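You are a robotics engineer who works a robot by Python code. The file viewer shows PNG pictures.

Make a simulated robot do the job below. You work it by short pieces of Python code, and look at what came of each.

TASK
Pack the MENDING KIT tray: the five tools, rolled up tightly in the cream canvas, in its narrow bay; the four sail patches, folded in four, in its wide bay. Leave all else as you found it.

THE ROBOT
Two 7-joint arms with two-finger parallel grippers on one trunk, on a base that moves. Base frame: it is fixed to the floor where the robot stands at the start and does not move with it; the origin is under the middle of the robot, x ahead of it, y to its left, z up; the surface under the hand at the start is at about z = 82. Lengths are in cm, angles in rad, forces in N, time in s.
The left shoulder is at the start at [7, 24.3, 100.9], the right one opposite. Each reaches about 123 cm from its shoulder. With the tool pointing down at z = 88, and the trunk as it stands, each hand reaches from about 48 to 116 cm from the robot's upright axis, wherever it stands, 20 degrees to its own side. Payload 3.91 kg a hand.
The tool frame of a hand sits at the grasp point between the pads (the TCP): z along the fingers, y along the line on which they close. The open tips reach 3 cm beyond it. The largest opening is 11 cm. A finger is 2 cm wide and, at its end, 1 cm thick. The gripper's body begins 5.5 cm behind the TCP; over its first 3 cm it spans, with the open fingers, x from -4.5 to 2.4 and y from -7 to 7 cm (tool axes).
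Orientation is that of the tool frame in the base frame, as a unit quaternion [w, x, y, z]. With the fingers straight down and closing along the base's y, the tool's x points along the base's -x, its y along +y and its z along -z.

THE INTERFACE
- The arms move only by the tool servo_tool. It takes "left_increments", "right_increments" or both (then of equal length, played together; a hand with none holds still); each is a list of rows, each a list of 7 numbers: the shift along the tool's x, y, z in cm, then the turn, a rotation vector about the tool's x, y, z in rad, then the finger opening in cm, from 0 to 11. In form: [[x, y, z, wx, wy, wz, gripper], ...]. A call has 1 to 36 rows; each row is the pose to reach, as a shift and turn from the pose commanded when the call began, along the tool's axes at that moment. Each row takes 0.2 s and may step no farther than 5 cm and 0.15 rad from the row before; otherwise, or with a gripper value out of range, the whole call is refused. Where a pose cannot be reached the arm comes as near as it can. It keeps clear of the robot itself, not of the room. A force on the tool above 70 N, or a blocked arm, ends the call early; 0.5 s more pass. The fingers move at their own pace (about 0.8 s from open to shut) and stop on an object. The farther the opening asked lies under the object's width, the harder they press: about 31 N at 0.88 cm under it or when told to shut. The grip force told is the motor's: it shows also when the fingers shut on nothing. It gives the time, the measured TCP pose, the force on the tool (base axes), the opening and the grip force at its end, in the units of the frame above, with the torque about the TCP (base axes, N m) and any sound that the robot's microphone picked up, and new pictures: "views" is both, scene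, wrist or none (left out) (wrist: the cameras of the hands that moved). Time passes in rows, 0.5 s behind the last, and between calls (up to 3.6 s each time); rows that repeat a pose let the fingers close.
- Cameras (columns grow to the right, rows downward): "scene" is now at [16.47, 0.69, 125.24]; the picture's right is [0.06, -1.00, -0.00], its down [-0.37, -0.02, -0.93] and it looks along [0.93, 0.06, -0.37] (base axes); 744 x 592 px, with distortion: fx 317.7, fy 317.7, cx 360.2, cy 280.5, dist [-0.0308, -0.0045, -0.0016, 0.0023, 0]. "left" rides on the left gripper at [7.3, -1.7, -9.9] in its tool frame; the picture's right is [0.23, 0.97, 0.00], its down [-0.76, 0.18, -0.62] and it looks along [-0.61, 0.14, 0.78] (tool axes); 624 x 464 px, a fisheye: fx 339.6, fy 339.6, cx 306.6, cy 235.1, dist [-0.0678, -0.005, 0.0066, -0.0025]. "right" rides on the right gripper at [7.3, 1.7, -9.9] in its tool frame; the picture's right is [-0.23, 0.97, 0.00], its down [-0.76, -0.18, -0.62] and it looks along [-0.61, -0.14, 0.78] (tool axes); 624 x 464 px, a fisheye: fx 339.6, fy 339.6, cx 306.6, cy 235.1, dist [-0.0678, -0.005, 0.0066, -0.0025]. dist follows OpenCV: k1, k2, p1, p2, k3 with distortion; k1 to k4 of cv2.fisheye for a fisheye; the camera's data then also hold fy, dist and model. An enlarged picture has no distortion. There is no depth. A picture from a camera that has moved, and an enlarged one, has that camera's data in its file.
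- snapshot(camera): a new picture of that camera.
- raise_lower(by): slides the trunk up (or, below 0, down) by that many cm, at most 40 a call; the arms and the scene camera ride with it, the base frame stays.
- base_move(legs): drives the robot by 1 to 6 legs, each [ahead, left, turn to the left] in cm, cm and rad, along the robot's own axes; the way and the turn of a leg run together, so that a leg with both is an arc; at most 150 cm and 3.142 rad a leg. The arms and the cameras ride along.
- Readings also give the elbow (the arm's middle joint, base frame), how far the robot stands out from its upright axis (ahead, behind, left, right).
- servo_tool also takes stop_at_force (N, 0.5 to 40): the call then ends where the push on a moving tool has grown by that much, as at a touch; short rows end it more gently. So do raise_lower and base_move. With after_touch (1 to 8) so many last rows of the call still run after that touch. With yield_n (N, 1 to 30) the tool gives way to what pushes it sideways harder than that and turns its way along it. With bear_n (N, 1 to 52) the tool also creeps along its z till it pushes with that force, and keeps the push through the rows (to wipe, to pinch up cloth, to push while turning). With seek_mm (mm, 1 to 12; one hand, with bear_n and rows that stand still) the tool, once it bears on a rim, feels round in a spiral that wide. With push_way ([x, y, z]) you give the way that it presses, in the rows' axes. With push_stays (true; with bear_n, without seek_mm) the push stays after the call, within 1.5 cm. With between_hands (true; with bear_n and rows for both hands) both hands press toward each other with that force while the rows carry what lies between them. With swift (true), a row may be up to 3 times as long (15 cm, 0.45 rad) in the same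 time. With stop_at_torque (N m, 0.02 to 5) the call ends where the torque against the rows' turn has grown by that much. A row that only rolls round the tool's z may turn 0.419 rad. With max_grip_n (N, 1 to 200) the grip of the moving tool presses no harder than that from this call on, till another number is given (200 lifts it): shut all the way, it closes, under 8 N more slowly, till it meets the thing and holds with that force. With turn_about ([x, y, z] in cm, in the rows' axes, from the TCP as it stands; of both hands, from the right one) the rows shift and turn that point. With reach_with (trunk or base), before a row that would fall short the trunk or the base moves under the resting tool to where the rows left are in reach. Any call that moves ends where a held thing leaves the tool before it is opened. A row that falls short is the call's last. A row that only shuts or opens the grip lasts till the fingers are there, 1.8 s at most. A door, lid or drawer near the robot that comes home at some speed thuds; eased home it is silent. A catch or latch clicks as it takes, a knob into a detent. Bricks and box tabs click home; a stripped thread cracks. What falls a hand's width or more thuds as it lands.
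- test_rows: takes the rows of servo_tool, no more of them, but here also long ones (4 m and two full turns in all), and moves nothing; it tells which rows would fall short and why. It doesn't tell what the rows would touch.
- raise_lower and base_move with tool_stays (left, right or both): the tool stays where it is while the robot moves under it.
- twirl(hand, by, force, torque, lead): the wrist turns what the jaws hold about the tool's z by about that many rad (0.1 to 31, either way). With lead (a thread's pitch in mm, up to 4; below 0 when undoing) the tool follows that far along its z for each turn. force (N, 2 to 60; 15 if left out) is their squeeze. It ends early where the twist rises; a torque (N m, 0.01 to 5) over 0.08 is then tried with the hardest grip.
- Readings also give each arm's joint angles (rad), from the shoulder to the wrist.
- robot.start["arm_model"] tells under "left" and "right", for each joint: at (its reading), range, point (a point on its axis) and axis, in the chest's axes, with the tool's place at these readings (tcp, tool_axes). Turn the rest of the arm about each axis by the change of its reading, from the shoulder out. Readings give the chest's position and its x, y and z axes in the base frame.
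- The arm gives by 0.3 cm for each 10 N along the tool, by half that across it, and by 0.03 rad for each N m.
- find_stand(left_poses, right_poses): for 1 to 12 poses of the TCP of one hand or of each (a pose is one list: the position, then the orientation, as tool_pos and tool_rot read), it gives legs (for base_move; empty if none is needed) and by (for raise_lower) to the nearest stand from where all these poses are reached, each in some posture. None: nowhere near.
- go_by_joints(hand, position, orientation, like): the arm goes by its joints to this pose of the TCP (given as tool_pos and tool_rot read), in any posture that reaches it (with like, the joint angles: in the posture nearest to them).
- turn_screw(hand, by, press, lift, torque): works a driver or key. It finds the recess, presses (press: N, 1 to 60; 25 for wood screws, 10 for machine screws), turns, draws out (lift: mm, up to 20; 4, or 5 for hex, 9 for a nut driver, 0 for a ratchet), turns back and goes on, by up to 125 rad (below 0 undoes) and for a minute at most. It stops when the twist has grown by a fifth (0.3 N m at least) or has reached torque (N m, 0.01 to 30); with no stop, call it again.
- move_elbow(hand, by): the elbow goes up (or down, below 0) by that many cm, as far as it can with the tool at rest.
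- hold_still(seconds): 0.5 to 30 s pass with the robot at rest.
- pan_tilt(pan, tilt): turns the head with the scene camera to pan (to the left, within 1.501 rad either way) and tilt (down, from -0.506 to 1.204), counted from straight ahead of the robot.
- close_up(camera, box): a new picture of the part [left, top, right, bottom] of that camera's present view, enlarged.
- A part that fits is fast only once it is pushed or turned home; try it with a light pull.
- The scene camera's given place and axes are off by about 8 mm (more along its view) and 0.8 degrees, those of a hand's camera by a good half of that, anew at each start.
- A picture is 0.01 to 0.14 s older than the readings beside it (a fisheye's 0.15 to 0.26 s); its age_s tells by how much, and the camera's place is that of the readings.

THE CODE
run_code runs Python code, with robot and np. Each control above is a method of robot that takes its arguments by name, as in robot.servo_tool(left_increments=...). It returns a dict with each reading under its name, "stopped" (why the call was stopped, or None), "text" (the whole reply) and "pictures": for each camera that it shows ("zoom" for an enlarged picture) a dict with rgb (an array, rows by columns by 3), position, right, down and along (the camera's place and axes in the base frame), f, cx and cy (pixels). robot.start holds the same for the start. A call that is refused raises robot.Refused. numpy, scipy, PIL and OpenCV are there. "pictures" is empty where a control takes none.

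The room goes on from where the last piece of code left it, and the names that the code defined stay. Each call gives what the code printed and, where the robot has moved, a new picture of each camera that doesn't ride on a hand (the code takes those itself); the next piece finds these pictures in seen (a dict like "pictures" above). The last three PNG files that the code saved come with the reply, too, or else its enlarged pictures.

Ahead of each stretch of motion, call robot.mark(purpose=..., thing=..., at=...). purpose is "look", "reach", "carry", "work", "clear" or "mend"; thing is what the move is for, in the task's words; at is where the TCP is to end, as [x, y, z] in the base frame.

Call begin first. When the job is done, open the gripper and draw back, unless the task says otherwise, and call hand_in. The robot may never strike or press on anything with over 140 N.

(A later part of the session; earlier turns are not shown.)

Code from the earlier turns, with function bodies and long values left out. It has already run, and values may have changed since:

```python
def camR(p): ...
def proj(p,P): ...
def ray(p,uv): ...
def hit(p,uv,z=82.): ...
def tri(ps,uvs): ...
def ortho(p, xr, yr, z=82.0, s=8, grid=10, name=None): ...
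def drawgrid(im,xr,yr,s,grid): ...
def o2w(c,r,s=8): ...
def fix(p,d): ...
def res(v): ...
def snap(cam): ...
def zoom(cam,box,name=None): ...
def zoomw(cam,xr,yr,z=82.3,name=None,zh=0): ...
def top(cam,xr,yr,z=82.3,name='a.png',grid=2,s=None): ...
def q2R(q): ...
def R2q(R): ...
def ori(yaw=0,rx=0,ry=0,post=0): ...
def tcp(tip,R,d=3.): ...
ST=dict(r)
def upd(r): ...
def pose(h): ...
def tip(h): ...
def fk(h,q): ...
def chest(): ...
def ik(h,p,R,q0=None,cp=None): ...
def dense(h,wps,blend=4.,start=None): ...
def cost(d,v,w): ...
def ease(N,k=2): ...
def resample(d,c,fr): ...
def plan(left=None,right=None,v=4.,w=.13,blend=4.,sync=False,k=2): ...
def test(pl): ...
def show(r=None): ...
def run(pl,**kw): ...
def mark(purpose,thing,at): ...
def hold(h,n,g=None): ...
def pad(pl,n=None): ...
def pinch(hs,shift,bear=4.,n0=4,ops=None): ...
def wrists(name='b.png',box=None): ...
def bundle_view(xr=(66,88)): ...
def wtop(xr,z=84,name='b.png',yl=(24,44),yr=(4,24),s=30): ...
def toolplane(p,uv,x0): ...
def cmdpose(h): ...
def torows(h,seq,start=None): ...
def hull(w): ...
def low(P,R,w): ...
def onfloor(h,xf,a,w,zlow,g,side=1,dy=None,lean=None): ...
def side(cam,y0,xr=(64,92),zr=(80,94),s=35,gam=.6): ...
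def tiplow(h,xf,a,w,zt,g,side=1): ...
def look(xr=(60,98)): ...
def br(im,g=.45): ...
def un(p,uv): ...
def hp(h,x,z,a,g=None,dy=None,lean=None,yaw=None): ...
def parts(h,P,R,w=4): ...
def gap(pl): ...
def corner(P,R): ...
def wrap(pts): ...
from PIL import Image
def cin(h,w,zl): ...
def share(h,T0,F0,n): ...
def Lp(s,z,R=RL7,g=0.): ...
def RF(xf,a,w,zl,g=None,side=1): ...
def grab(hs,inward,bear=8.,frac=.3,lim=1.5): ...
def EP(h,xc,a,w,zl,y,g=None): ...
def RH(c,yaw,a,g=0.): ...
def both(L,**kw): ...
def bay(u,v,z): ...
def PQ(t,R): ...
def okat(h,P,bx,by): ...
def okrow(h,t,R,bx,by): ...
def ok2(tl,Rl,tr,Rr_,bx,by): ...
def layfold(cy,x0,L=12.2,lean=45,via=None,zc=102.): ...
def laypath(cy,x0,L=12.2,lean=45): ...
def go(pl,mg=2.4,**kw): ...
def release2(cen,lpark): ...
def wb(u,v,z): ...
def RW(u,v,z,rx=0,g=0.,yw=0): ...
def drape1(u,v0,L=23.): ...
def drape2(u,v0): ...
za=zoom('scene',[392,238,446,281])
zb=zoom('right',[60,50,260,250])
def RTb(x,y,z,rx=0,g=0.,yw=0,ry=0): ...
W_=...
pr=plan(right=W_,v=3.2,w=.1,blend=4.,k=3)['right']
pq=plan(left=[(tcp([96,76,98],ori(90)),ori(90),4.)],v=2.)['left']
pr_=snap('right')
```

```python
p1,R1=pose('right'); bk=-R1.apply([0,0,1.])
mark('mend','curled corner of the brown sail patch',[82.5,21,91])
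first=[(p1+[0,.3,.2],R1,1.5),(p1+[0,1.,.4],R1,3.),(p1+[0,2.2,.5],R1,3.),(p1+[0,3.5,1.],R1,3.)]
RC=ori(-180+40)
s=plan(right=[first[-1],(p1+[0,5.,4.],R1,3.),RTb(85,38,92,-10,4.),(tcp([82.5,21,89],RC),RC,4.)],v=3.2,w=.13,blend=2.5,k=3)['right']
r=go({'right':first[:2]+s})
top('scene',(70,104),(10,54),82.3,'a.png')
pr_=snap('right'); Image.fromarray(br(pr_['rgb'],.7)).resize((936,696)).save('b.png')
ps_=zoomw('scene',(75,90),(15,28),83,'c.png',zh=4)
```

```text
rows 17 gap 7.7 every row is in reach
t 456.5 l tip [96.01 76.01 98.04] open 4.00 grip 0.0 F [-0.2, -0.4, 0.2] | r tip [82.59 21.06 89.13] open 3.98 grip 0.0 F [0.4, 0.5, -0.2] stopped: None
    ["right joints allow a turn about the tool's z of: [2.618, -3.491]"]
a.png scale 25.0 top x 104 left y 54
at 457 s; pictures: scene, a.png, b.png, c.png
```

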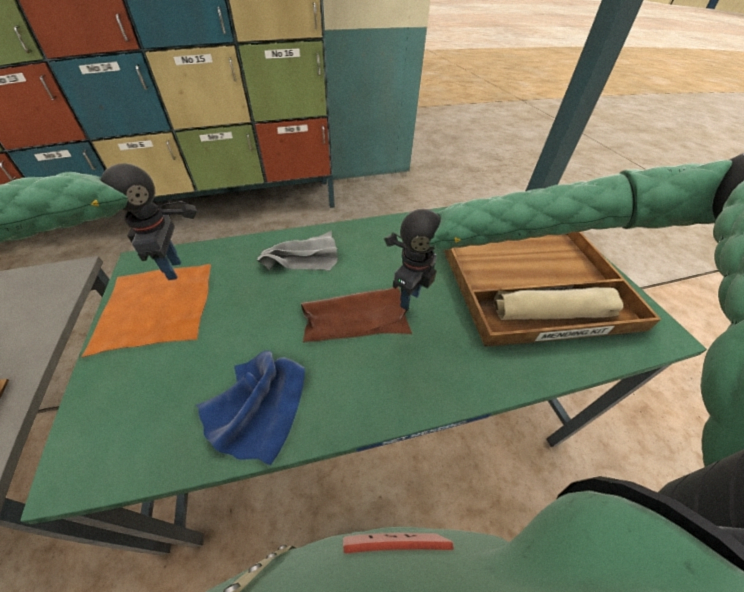

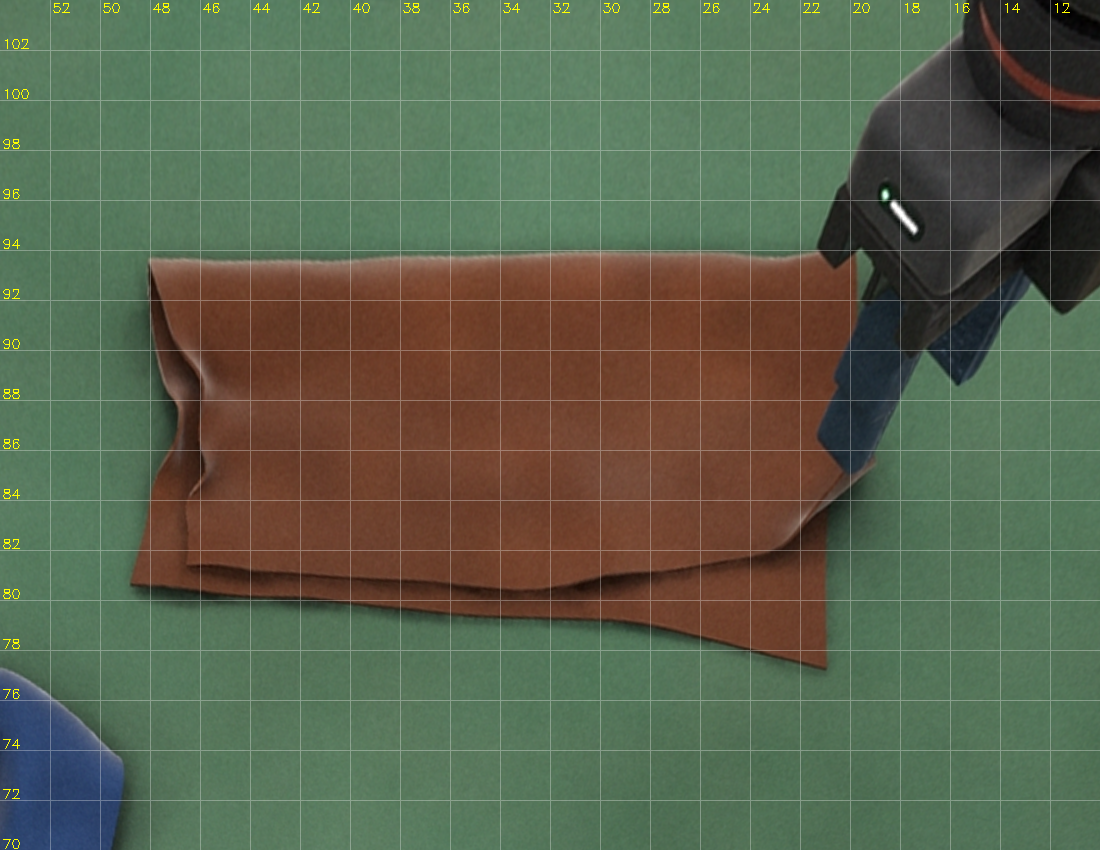

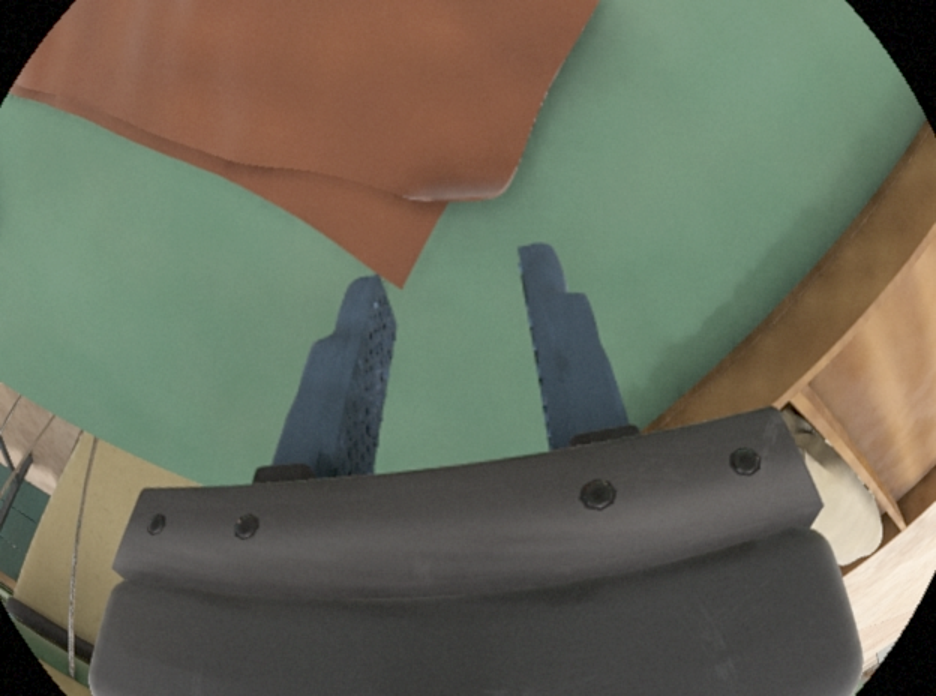

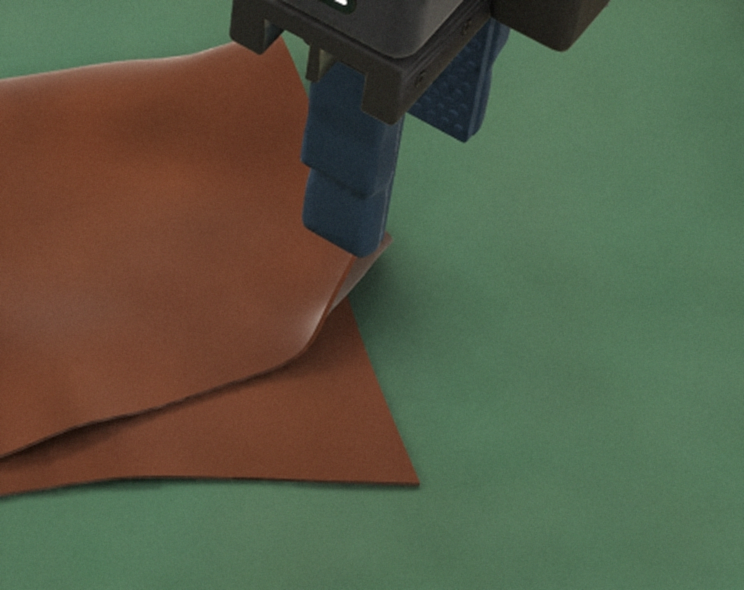

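```python
print(tri([ps_,pr_],[(390,238),(507/1.5,192/1.5)]), tri([ps_,pr_],[(305,352),(408/1.5,198/1.5)]), tri([ps_,pr_],[(420,486),(402/1.5,289/1.5)]))
ortho(pr_,(72,96),(12,36),z=82.3,s=34,grid=2,name='a.png')
```

```text
(array([84.212, 19.778, 84.035]), [0.12, 0.12]) (array([81.791, 22.905, 82.771]), [0.11, 0.11]) (array([77.262, 21.114, 82.124]), [0.22, 0.22])
at 457 s; pictures: a.png
```

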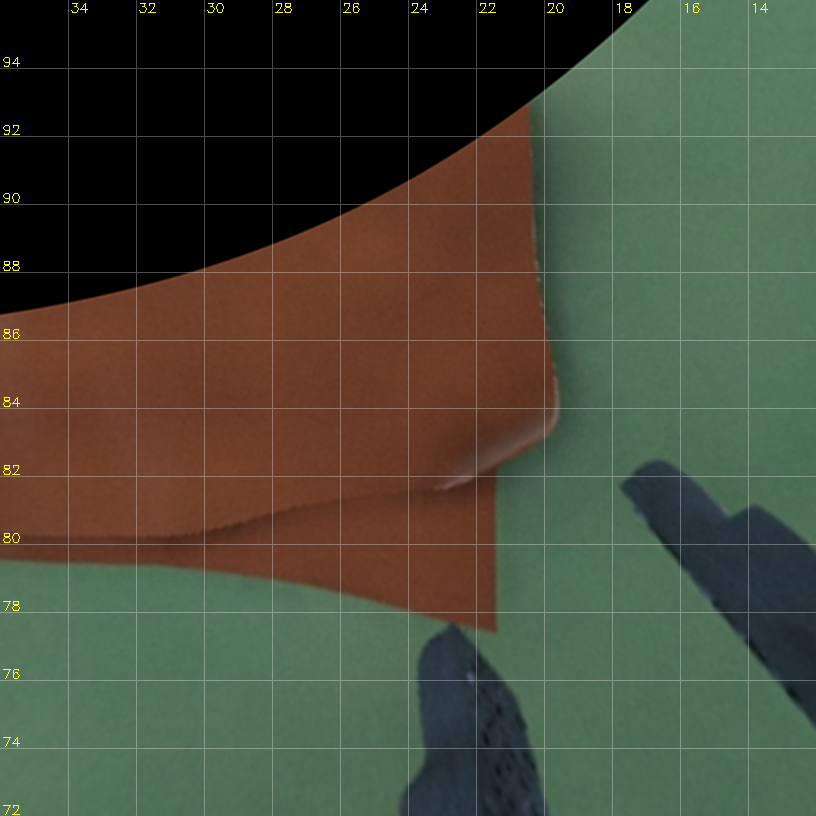

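```python
RC=ori(-80)
s=plan(right=[(tcp([82.7,21.2,86],RC),RC,4.),(tcp([82.7,21.2,82.6],RC),RC,4.)],v=2.,w=.14,blend=1.5)['right']
s+=[(s[-1][0],RC,g) for g in (3.,2.,1.2,0.,0.,0.,0.)]
r=go({'right':s})
if ST['right_opening']>.08:
    t1=tip('right')
    r=go(plan(right=[(tcp(t1+[-1,.1,.9],RC),RC,0.),(tcp(t1+[-3.6,.8,.5],RC),RC,0.)],v=1.,blend=1.))
top('scene',(70,104),(10,54),82.3,'a.png')
ortho(snap('right'),(72,96),(12,36),z=82.3,s=34,grid=2,name='b.png')
```

```text
rows 19 gap 39.0 every row is in reach
t 465.8 l tip [96.02 76.05 98.03] open 4.00 grip 0.1 F [-0.5, -0.3, 0.0] | r tip [82.73 21.29 82.74] open 0.39 grip 6.9 F [0.7, 0.6, 3.1] stopped: None
    ['left_mean force: [-0.37, -0.5, 0.27]', 'right_mean force: [0.57, 0.5, 2.72]', "right joints allow a turn about the tool's z of: [3.665, -2.443]"]
rows 6 gap 39.9 every row is in reach
t 467.5 l tip [96.01 76.04 98.04] open 4.00 grip 0.1 F [-0.3, -0.5, 0.3] | r tip [79.09 22.05 83.23] open 0.18 grip 31.3 F [0.1, 0.1, -0.6] stopped: None
    ["right joints allow a turn about the tool's z of: [3.491, -2.618]"]
a.png scale 25.0 top x 104 left y 54
at 467 s; pictures: scene, a.png, b.png
```

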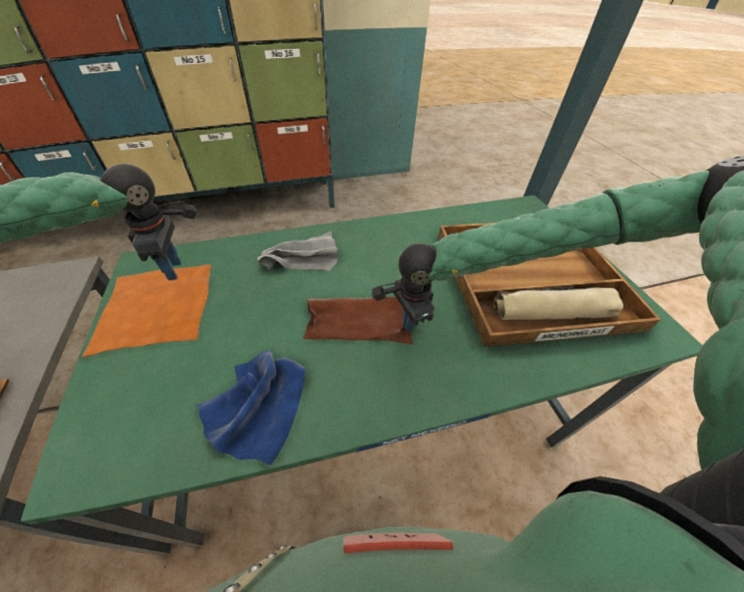

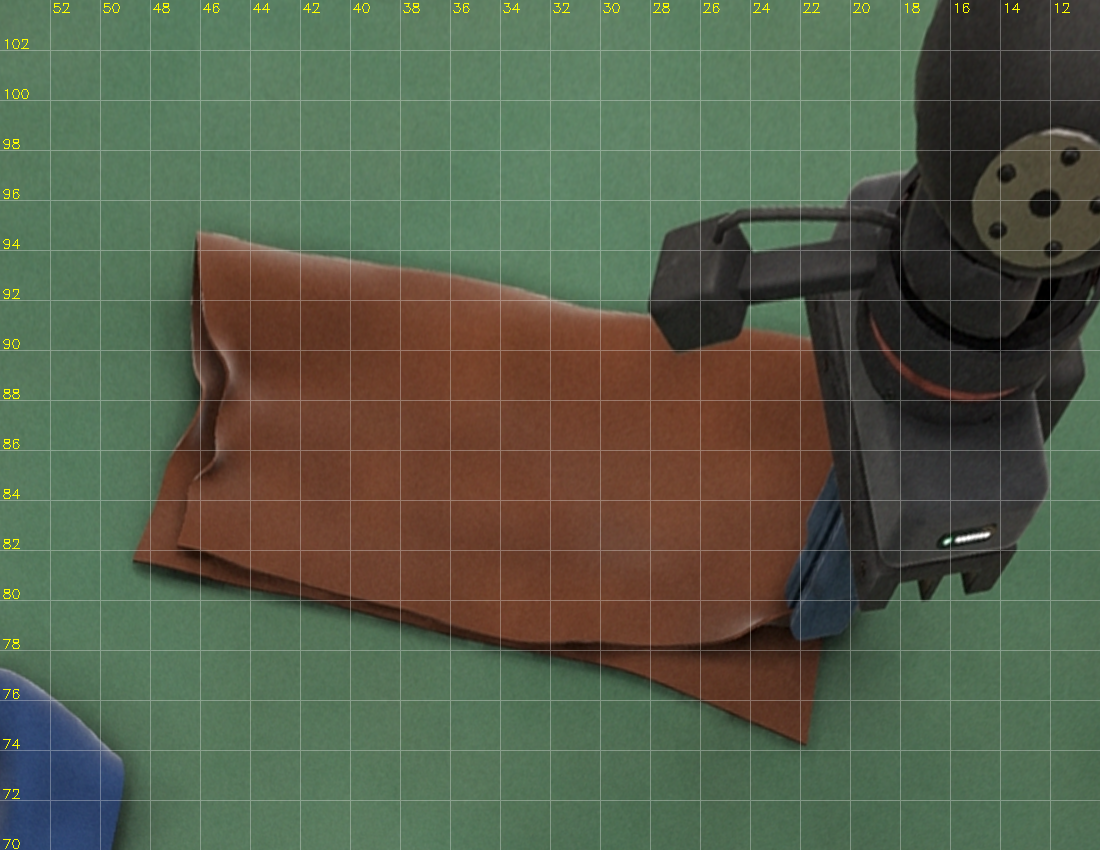

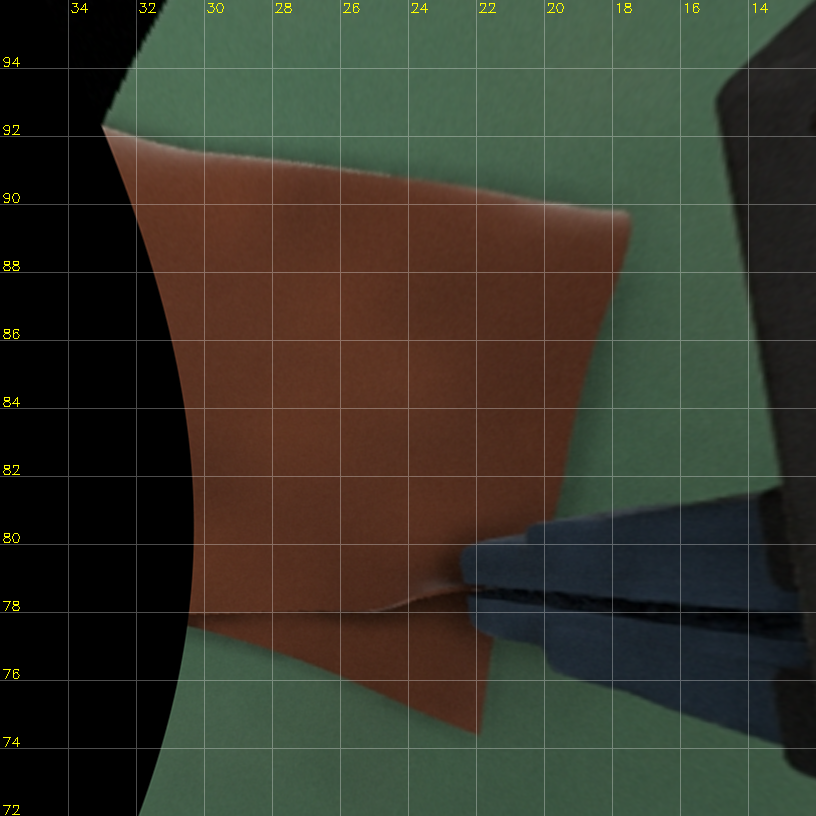

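```python
p1,R1=pose('right')
first=[(p1+[0,0,-.2],R1,1.3),(p1+[-.8,0,-.5],R1,1.6),(p1+[-2,0,-.65],R1,1.6),(p1+[-3.2,0,-.6],R1,1.6)]
RE=ori(-180,-2.2,0,-10)
mark('reach','short end of the brown sail patch',[88.2,45.9,88])
s=plan(right=[first[-1],(p1+[-4,0,3.],R1,1.6),(tcp([84,35,91],ori(-140)),ori(-140),3.8),(tcp([88.2,45.9,89],RE),RE,3.8),(tcp([88.2,45.9,86],RE),RE,3.8)],v=3.2,w=.145,blend=2.5,k=3)['right']
r=go({'right':first[:3]+s})
top('scene',(70,104),(10,54),82.3,'a.png')
ortho(snap('right'),(74,98),(26,58),z=82.6,s=30,grid=2,name='b.png')
```

```text
rows 23 gap 16.8 every row is in reach
t 472.5 l tip [96.02 76.12 98.01] open 4.00 grip 0.1 F [-0.3, -0.4, 0.0] | r tip [88.16 45.94 86.01] open 3.77 grip 0.0 F [-0.1, 0.0, -0.5] stopped: None
    ["right joints allow a turn about the tool's z of: [1.396, -4.538]"]
a.png scale 25.0 top x 104 left y 54
at 472 s; pictures: scene, a.png, b.png
```

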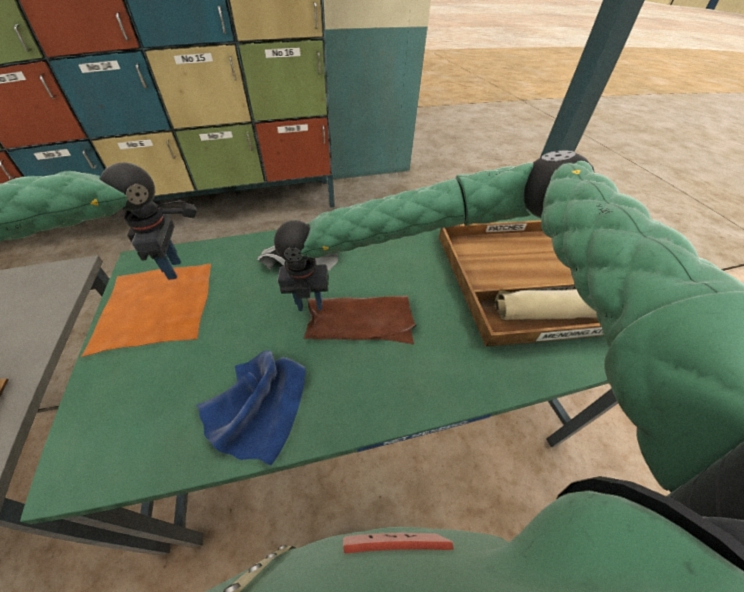

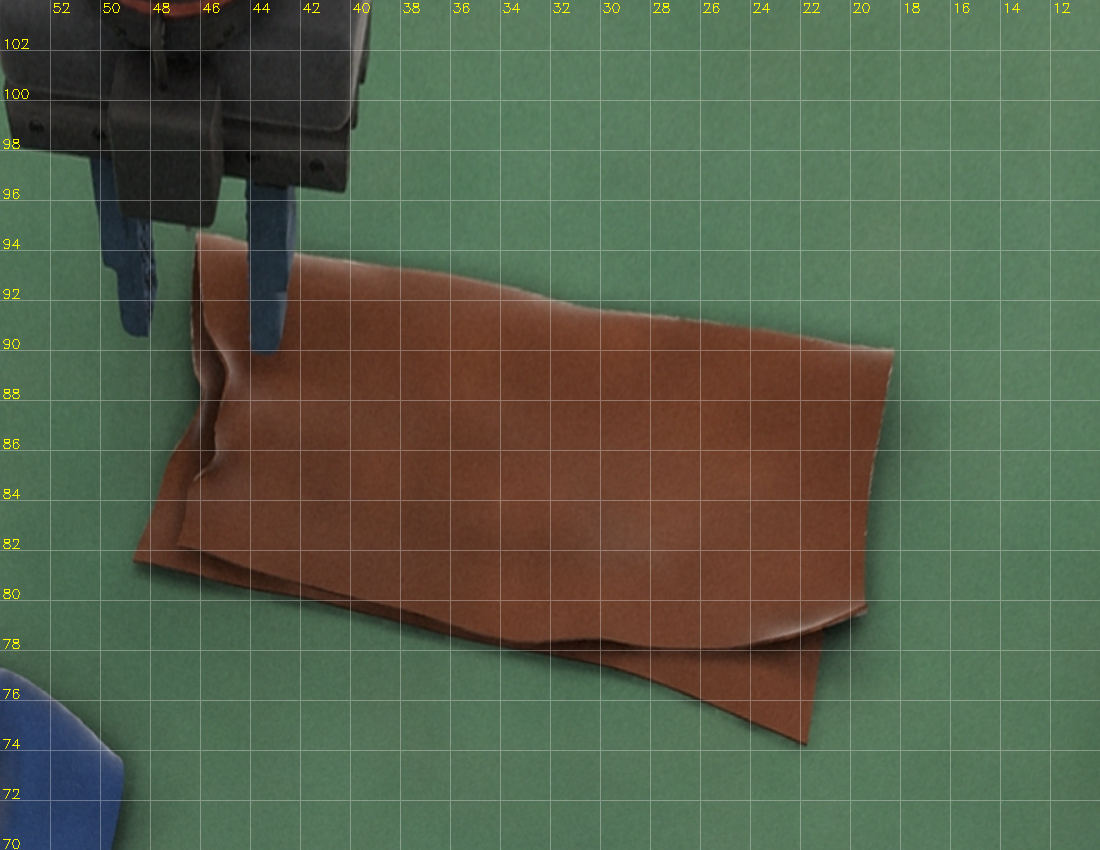

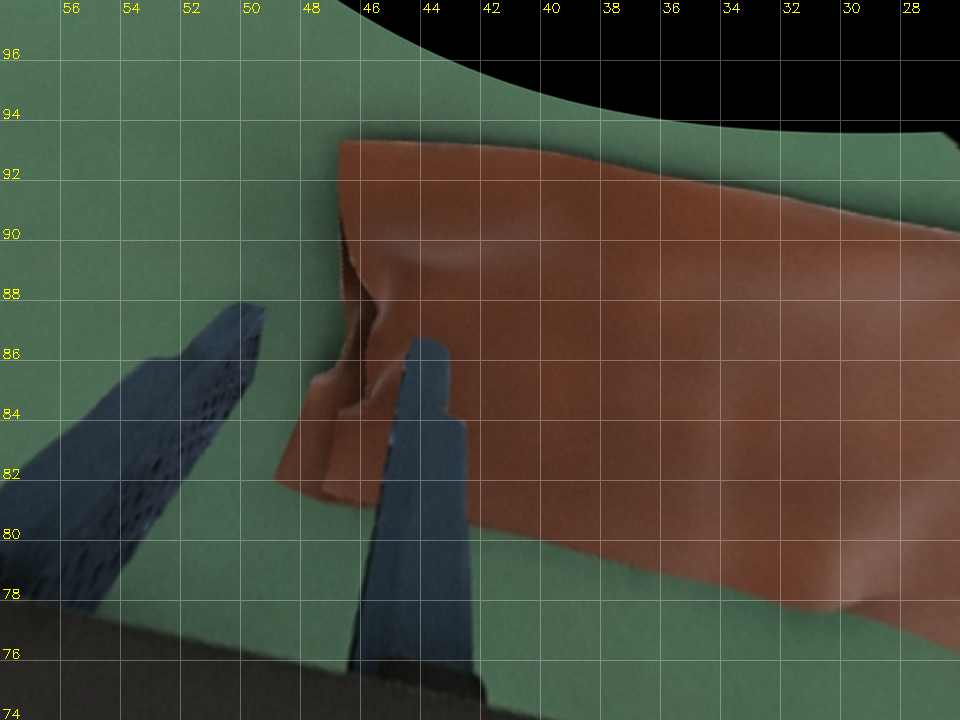

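```python
dn=np.array([-np.sin(np.radians(10)),-np.cos(np.radians(10)),0])
r=run(plan(right=[(tcp([87.3,45.6,82.7],RE),RE,3.8)],v=1.4))
r=grab(['right'],{'right':dn},bear=8,frac=.4,lim=1.6)
t1=tip('right'); print(t1)
def fold2(h,t0,t_end,yaw0,yaw1,sg,hmax=9.8):
    "carry a pinched end from t0 over to t_end (tips); sg=+1 when the hand goes toward -y"
    W=[]
    for f,z,a in [(.07,.41,0),(.24,.82,0),(.5,1.,5),(.76,.85,14),(.94,.49,22),(1.,.2,25)]:
        c=t0*(1-f)+t_end*f; c[2]=82+z*hmax; R=ori(-180,sg*a,0,yaw0+(yaw1-yaw0)*f); W.append((tcp(c,R),R,0.))
    return plan(**{h:W},v=2.2,w=.1,blend=2.5,k=3)
if ST['right_opening']>.3:
    mark('work','brown sail patch: fold it in four',[84,22,87])
    r=go(fold2('right',t1,np.array([83.9,23.0,0]),-10,-11,1))
top('scene',(70,104),(10,54),82.3,'a.png')
ortho(snap('right'),(70,98),(10,42),z=82.6,s=28,grid=2,name='b.png')
```

```text
t 474.3 l tip [96.02 76.13 98.  ] open 4.00 grip 0.0 F [-0.2, -0.6, 0.1] | r tip [87.27 45.61 82.68] open 3.77 grip 0.0 F [0.3, 0.5, 0.0] stopped: None
    ["right joints allow a turn about the tool's z of: [1.92, -4.538]"]
t 475.3 l tip [95.97 76.12 98.04] open 4.00 grip 0.0 F [-0.4, -0.4, 0.0] | r tip [87.33 45.52 82.14] open 3.80 grip 0.6 F [0.0, 0.0, 8.2] stopped: None
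    ['left_mean force: [-0.18, -0.5, 0.07]', 'right_mean force: [0.13, 0.09, 3.12]', "right joints allow a turn about the tool's z of: [1.92, -4.538]"]
{'right': (1.12, array([-0.3, -0.5,  8.2]))}
t 477.1 l tip [96.   76.14 97.99] open 4.00 grip 0.0 F [-0.3, -0.7, 0.1] | r tip [87.11 44.1  82.24] open 0.86 grip 5.1 F [0.2, 2.4, 8.1] stopped: None
    ['left_mean force: [-0.23, -0.46, 0.18]', 'right_mean force: [0.12, 2.32, 8.22]', "right joints allow a turn about the tool's z of: [1.571, -4.538]"]
[87.11  44.096 82.242]
rows 17 gap 19.4 every row is in reach
t 481.4 l tip [96.02 75.99 98.04] open 4.00 grip 0.1 F [-0.4, -0.3, 0.3] | r tip [83.85 22.94 83.9 ] open 0.31 grip 24.2 F [0.1, 0.4, -0.1] stopped: None
    ["right joints allow a turn about the tool's z of: [1.92, -4.014]"]
a.png scale 25.0 top x 104 left y 54
at 481 s; pictures: scene, a.png, b.png
```

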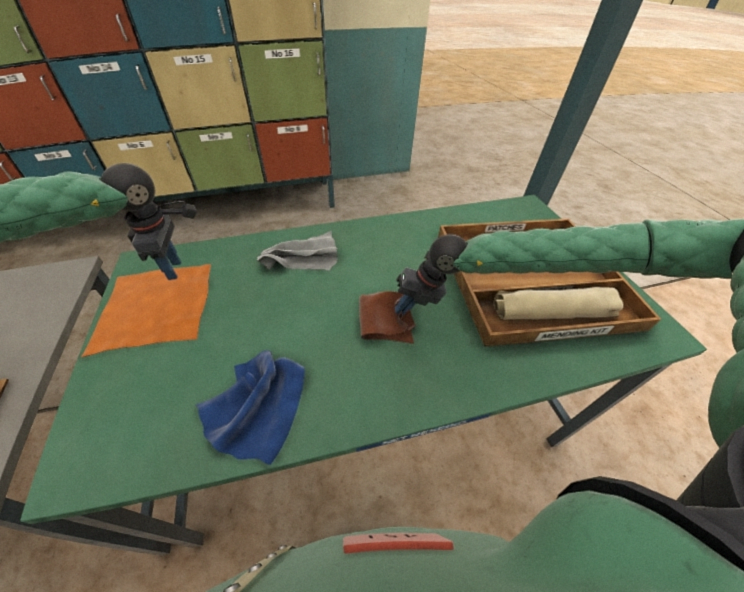

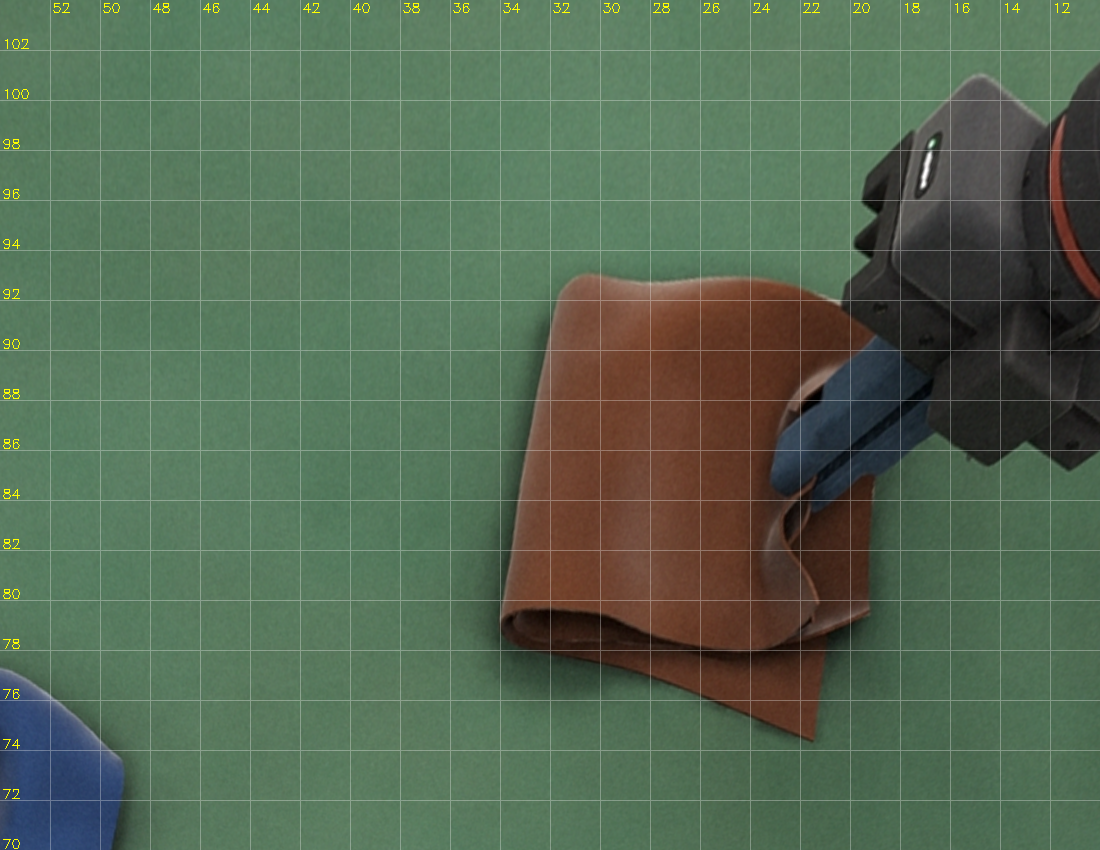

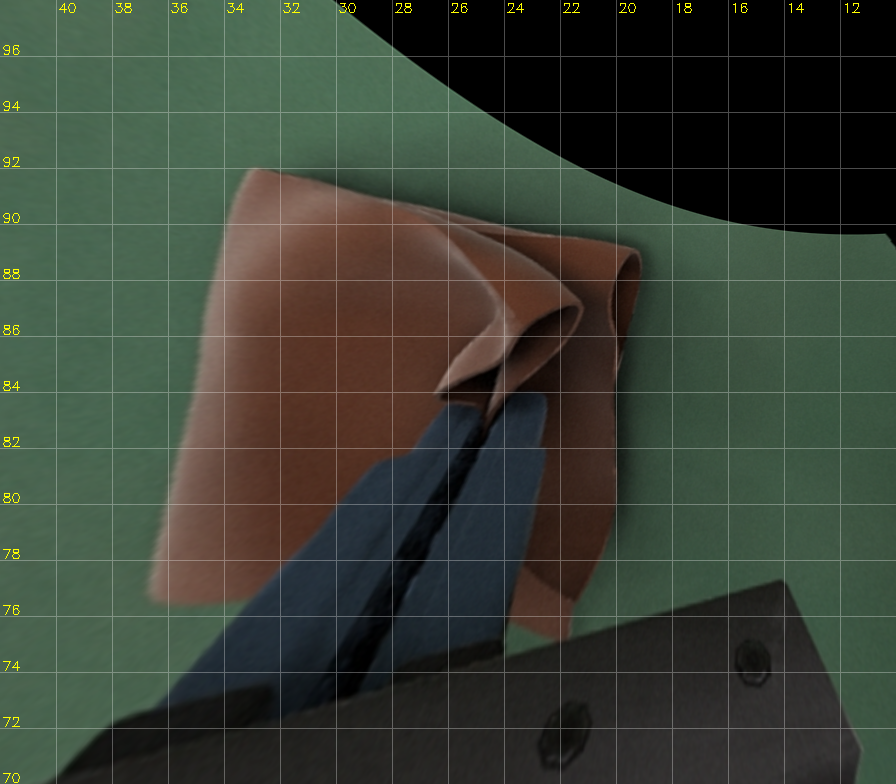

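```python
def wipe_off(h,dn,w=2.2):
    p1,R1=pose(h); z0=tip(h)[2]
    return [(p1+dn*d+[0,0,z-z0],R1,g) for d,z,g in [(.3,83.8,1.3),(.9,83.7,w),(1.9,83.1,w),(3.1,82.8,w),(4.3,82.8,w),(5.2,83.3,w)]]
first=wipe_off('right',dn)
RE=ori(-180,0,0,-9)
mark('reach','brown sail patch, folded in four',[84.6,31.8,89])
s=plan(right=[first[-1],(first[-1][0]+[0,0,4],first[-1][1],2.2),(tcp([84.6,30,89],RE),RE,5.2),(tcp([84.6,31.9,86.5],RE),RE,5.2)],v=3.,w=.13,blend=2.,k=3)['right']
r=go({'right':first[:-1]+s})
top('scene',(70,104),(10,54),82.6,'a.png')
ortho(snap('right'),(70,98),(12,44),z=82.8,s=28,grid=2,name='b.png')
```

```text
rows 17 gap 32.1 every row is in reach
t 485.9 l tip [96.01 76.11 98.  ] open 4.00 grip 0.0 F [-0.5, -0.3, 0.0] | r tip [84.53 31.91 86.5 ] open 5.20 grip 0.1 F [0.2, 0.0, 0.1] stopped: None
    ["right joints allow a turn about the tool's z of: [1.571, -4.363]"]
a.png scale 25.0 top x 104 left y 54
at 486 s; pictures: scene, a.png, b.png
```

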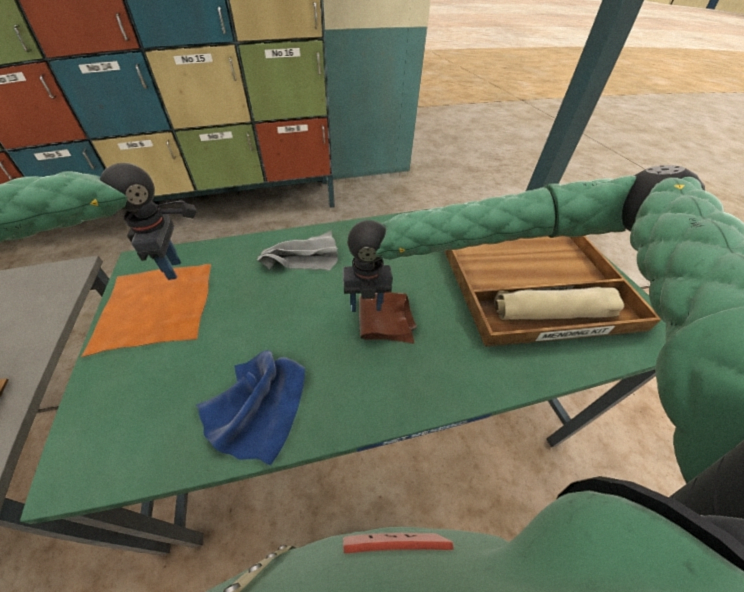

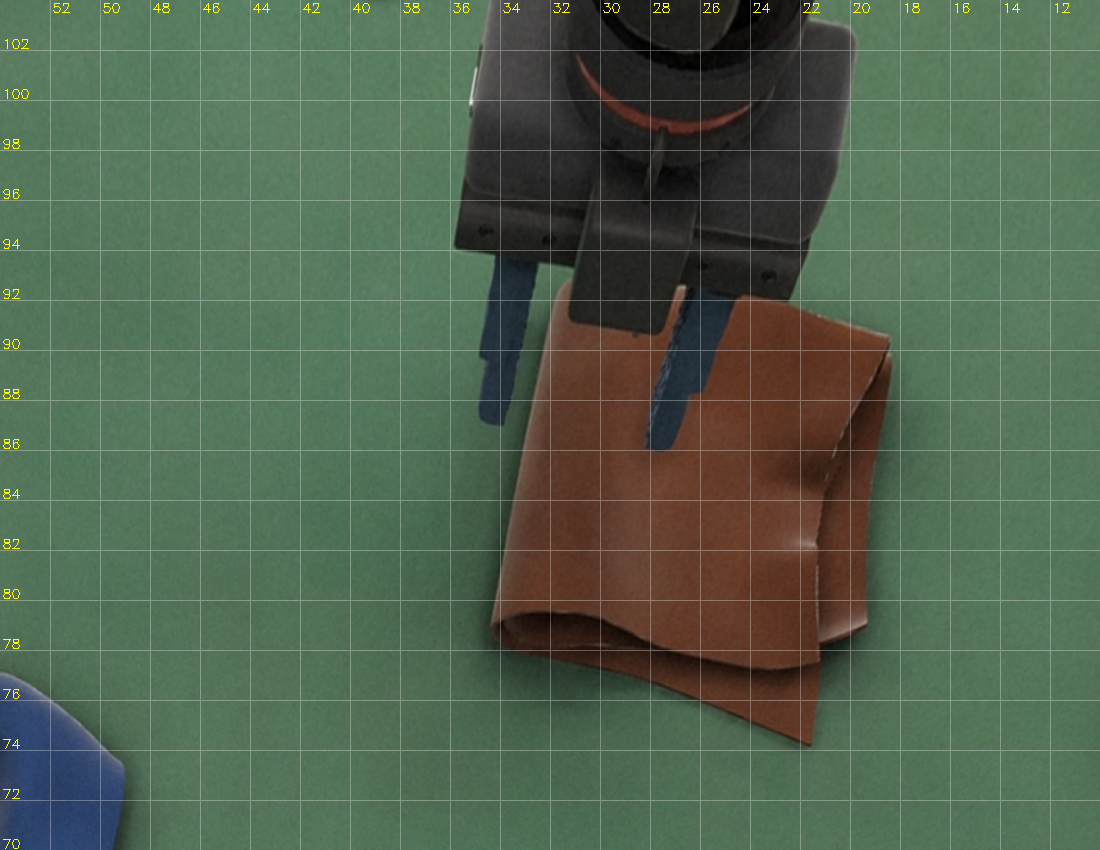

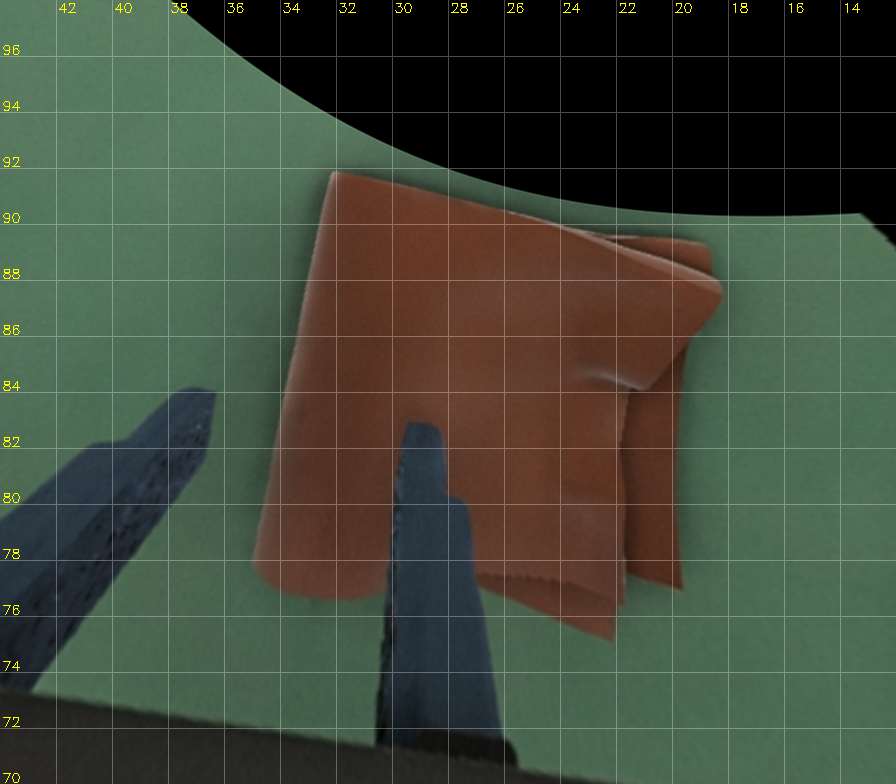

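```python
def spine_pinch(c,yaw,dn,w=4.6,z=82.6):
    R=ori(-180,0,0,yaw)
    s=plan(right=[(tcp([c[0],c[1],z],R),R,w)],v=1.3)['right']; p1=s[-1][0]
    s+=[(p1+dn*(w-g)/2*.85,R,float(g)) for g in list(np.arange(w-.8,1.3,-.8))+[0.]]
    s+=[s[-1]]*4
    return go({'right':s})
r=spine_pinch([84.6,32.1],-9,dn)
t1=tip('right')
mark('carry','brown sail patch, folded in four',wb(6,-10,87))
def RWy(x,y,z,rx,yaw,g=0.): R=ori(-180,rx,0,yaw); return (tcp([x,y,z],R),R,g)
if ST['right_opening']>.3:
    r=go(plan(right=[RWy(t1[0],t1[1]-1,88,-10,-9),RWy(t1[0]+2,t1[1]-5,99,-25,-8)],v=2.4,blend=3.,k=3))
ps_=zoomw('scene',(72,98),(10,40),84,'a.png',zh=20)
Image.fromarray(br(snap('right')['rgb'],.7)).resize((936,696)).save('b.png')
```

```text
rows 15 gap 32.1 every row is in reach
t 489.0 l tip [96.01 76.09 98.  ] open 4.00 grip 0.1 F [-0.7, -0.6, 0.4] | r tip [84.29 30.12 82.69] open 0.99 grip 27.5 F [0.2, 0.2, 0.3] stopped: None
    ['left_mean force: [-0.41, -0.48, 0.24]', 'right_mean force: [-0.06, 0.21, 0.19]', "right joints allow a turn about the tool's z of: [1.571, -4.538]"]
rows 10 gap 28.9 every row is in reach
t 491.5 l tip [96.01 76.12 98.  ] open 4.00 grip 0.1 F [-0.5, -0.5, 0.1] | r tip [86.21 25.14 98.99] open 0.96 grip 26.1 F [-0.3, 0.3, -0.5] stopped: None
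    ["right joints allow a turn about the tool's z of: [1.571, -4.363]"]
at 493 s; pictures: scene, a.png, b.png
```

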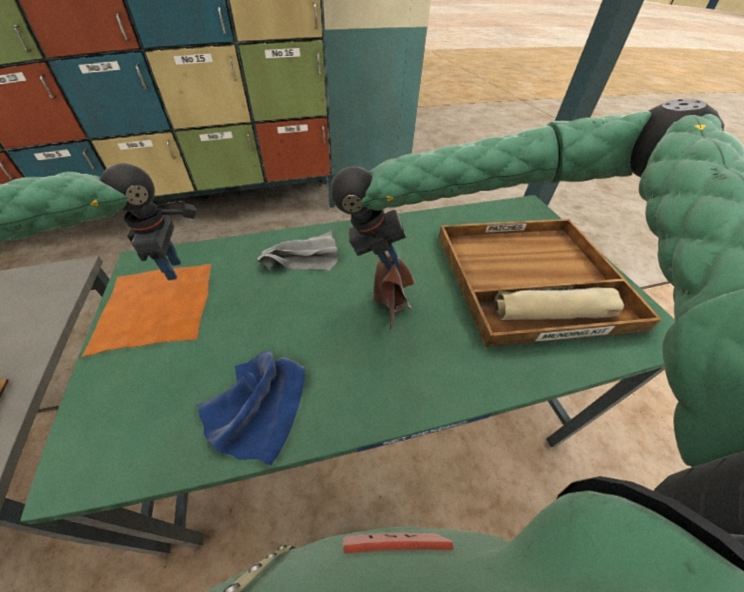

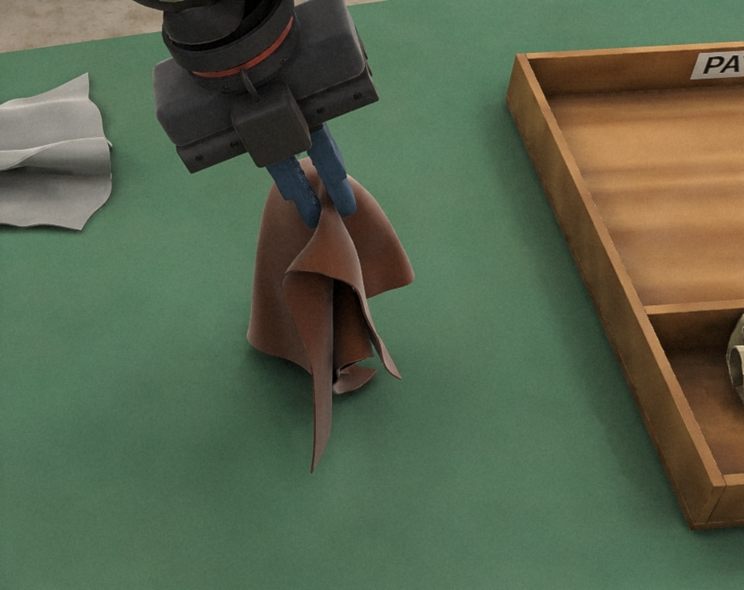

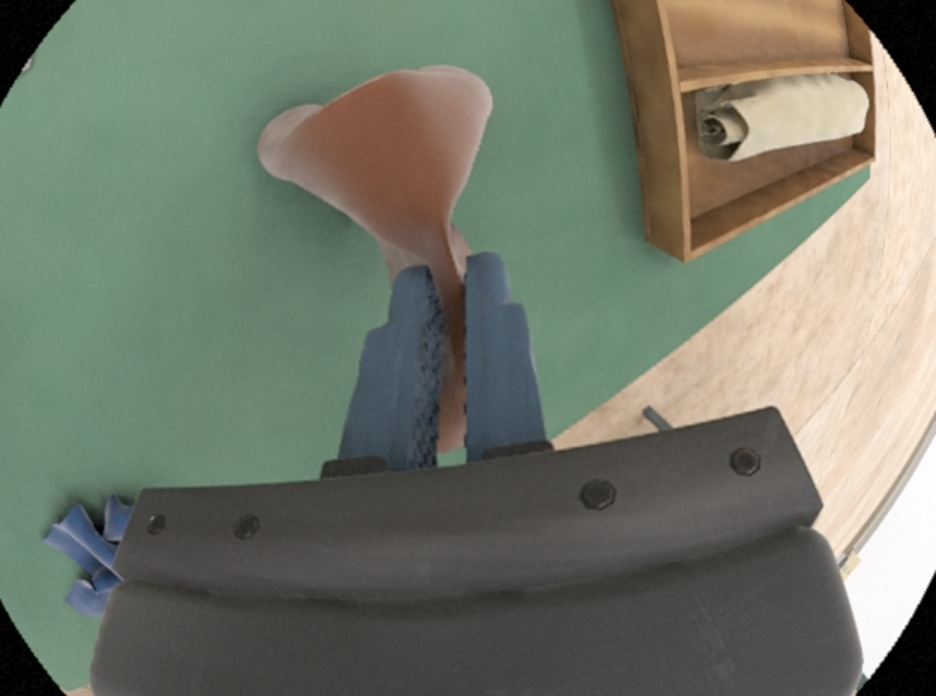

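```python
W_=[RW(3,32,96,0),RW(5.6,20,93.5,12),RW(5.6,4,91,20),RW(5.6,-9,87.5,25),RW(5.6,-16.3,84.5,25)]
r=go(plan(right=W_,v=2.8,w=.1,blend=4.,k=3))
r=upd(robot.pan_tilt(pan=-0.45,tilt=0.75))
ps_=zoomw('scene',(86,114),(-48,-14),84,'a.png',zh=8)
Image.fromarray(br(snap('right')['rgb'],.7)).resize((936,696)).save('b.png')
```

```text
rows 30 gap 29.6 every row is in reach
t 499.7 l tip [96.02 75.92 98.06] open 4.00 grip 0.0 F [-0.4, -0.4, 0.3] | r tip [ 99.4  -38.42  84.23] open 0.99 grip 27.8 F [-0.2, 0.5, 0.1] stopped: None
    ["right joints allow a turn about the tool's z of: [3.491, -2.443]"]
at 501 s; pictures: scene, a.png, b.png
```

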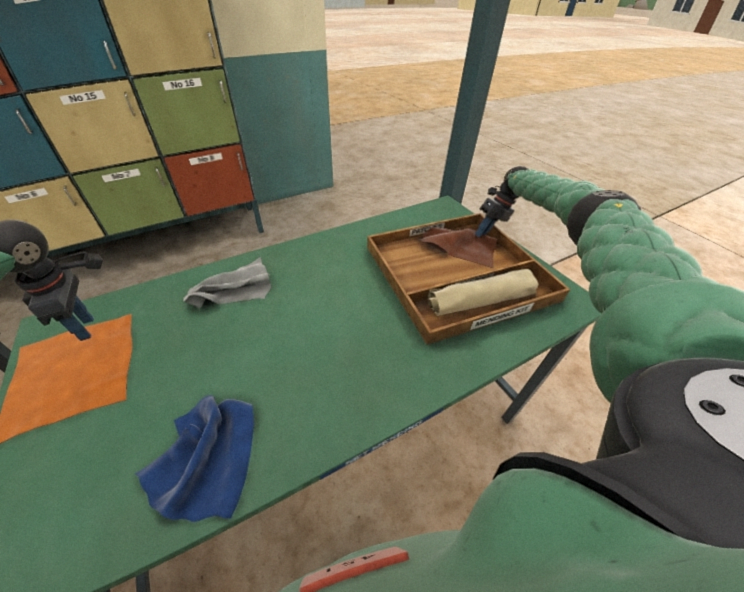

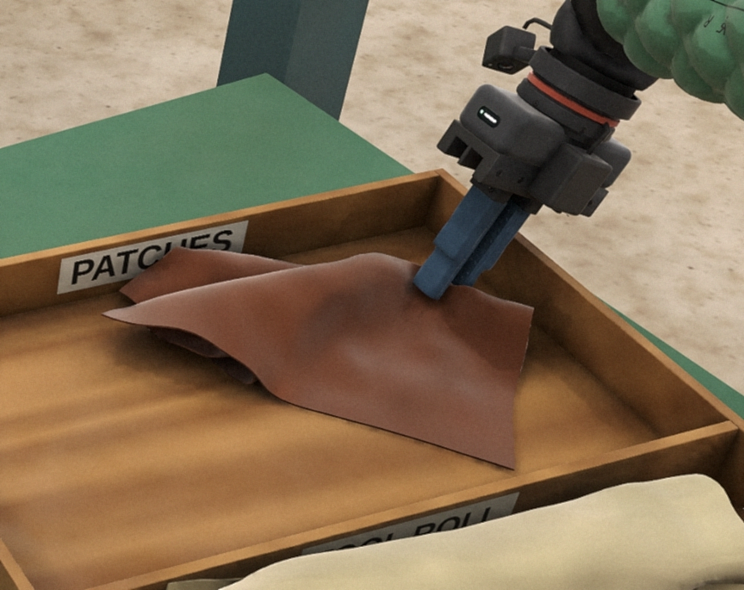

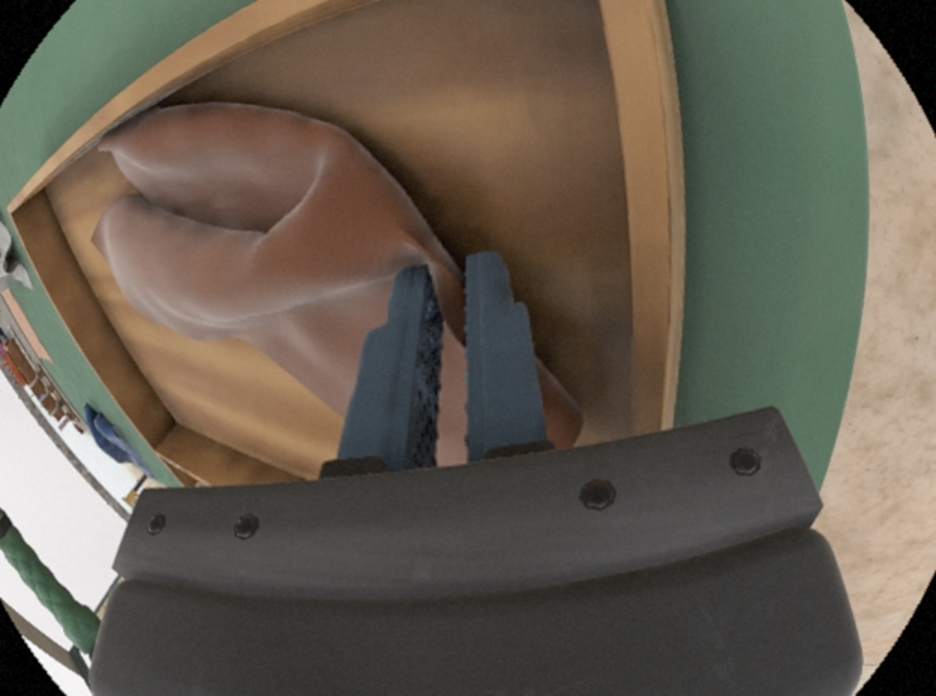

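```python
mark('mend','brown sail patch: back to the table',[80,36,86])
W_=[RW(5,-12,96,15),RW(2,0,106,0),RTb(86,6,104,-10),RTb(81,16,97,-15),RTb(80,27,89,-20),RTb(80,36,84.2,-20)]
s=plan(right=W_,v=3.6,w=.1,blend=4.,k=3)['right']; p1,R1,_=s[-1]
s+=[(p1+d,R1,g) for d,g in [([0,0,0],2.),([0,.3,.2],3.),([0,1,1.2],3.),([0,2,3.5],3.),([0,3,6.5],3.),([0,3.5,9],3.),([0,3.7,10.5],3.)]]
r=go({'right':s})
r=upd(robot.pan_tilt(pan=-0.25,tilt=0.8))
top('scene',(64,98),(6,50),82.6,'a.png')
Image.fromarray(br(snap('right')['rgb'],.7)).resize((936,696)).save('b.png')
```

```text
rows 37 gap 20.2 every row is in reach
t 511.4 l tip [96.01 76.12 98.01] open 4.00 grip 0.0 F [-0.2, -0.4, 0.1] | r tip [79.97 39.69 94.54] open 3.04 grip 0.0 F [0.1, -0.1, 0.2] stopped: None
    ["right joints allow a turn about the tool's z of: [1.396, -4.538]"]
a.png scale 25.0 top x 98 left y 50
at 513 s; pictures: scene, a.png, b.png
```

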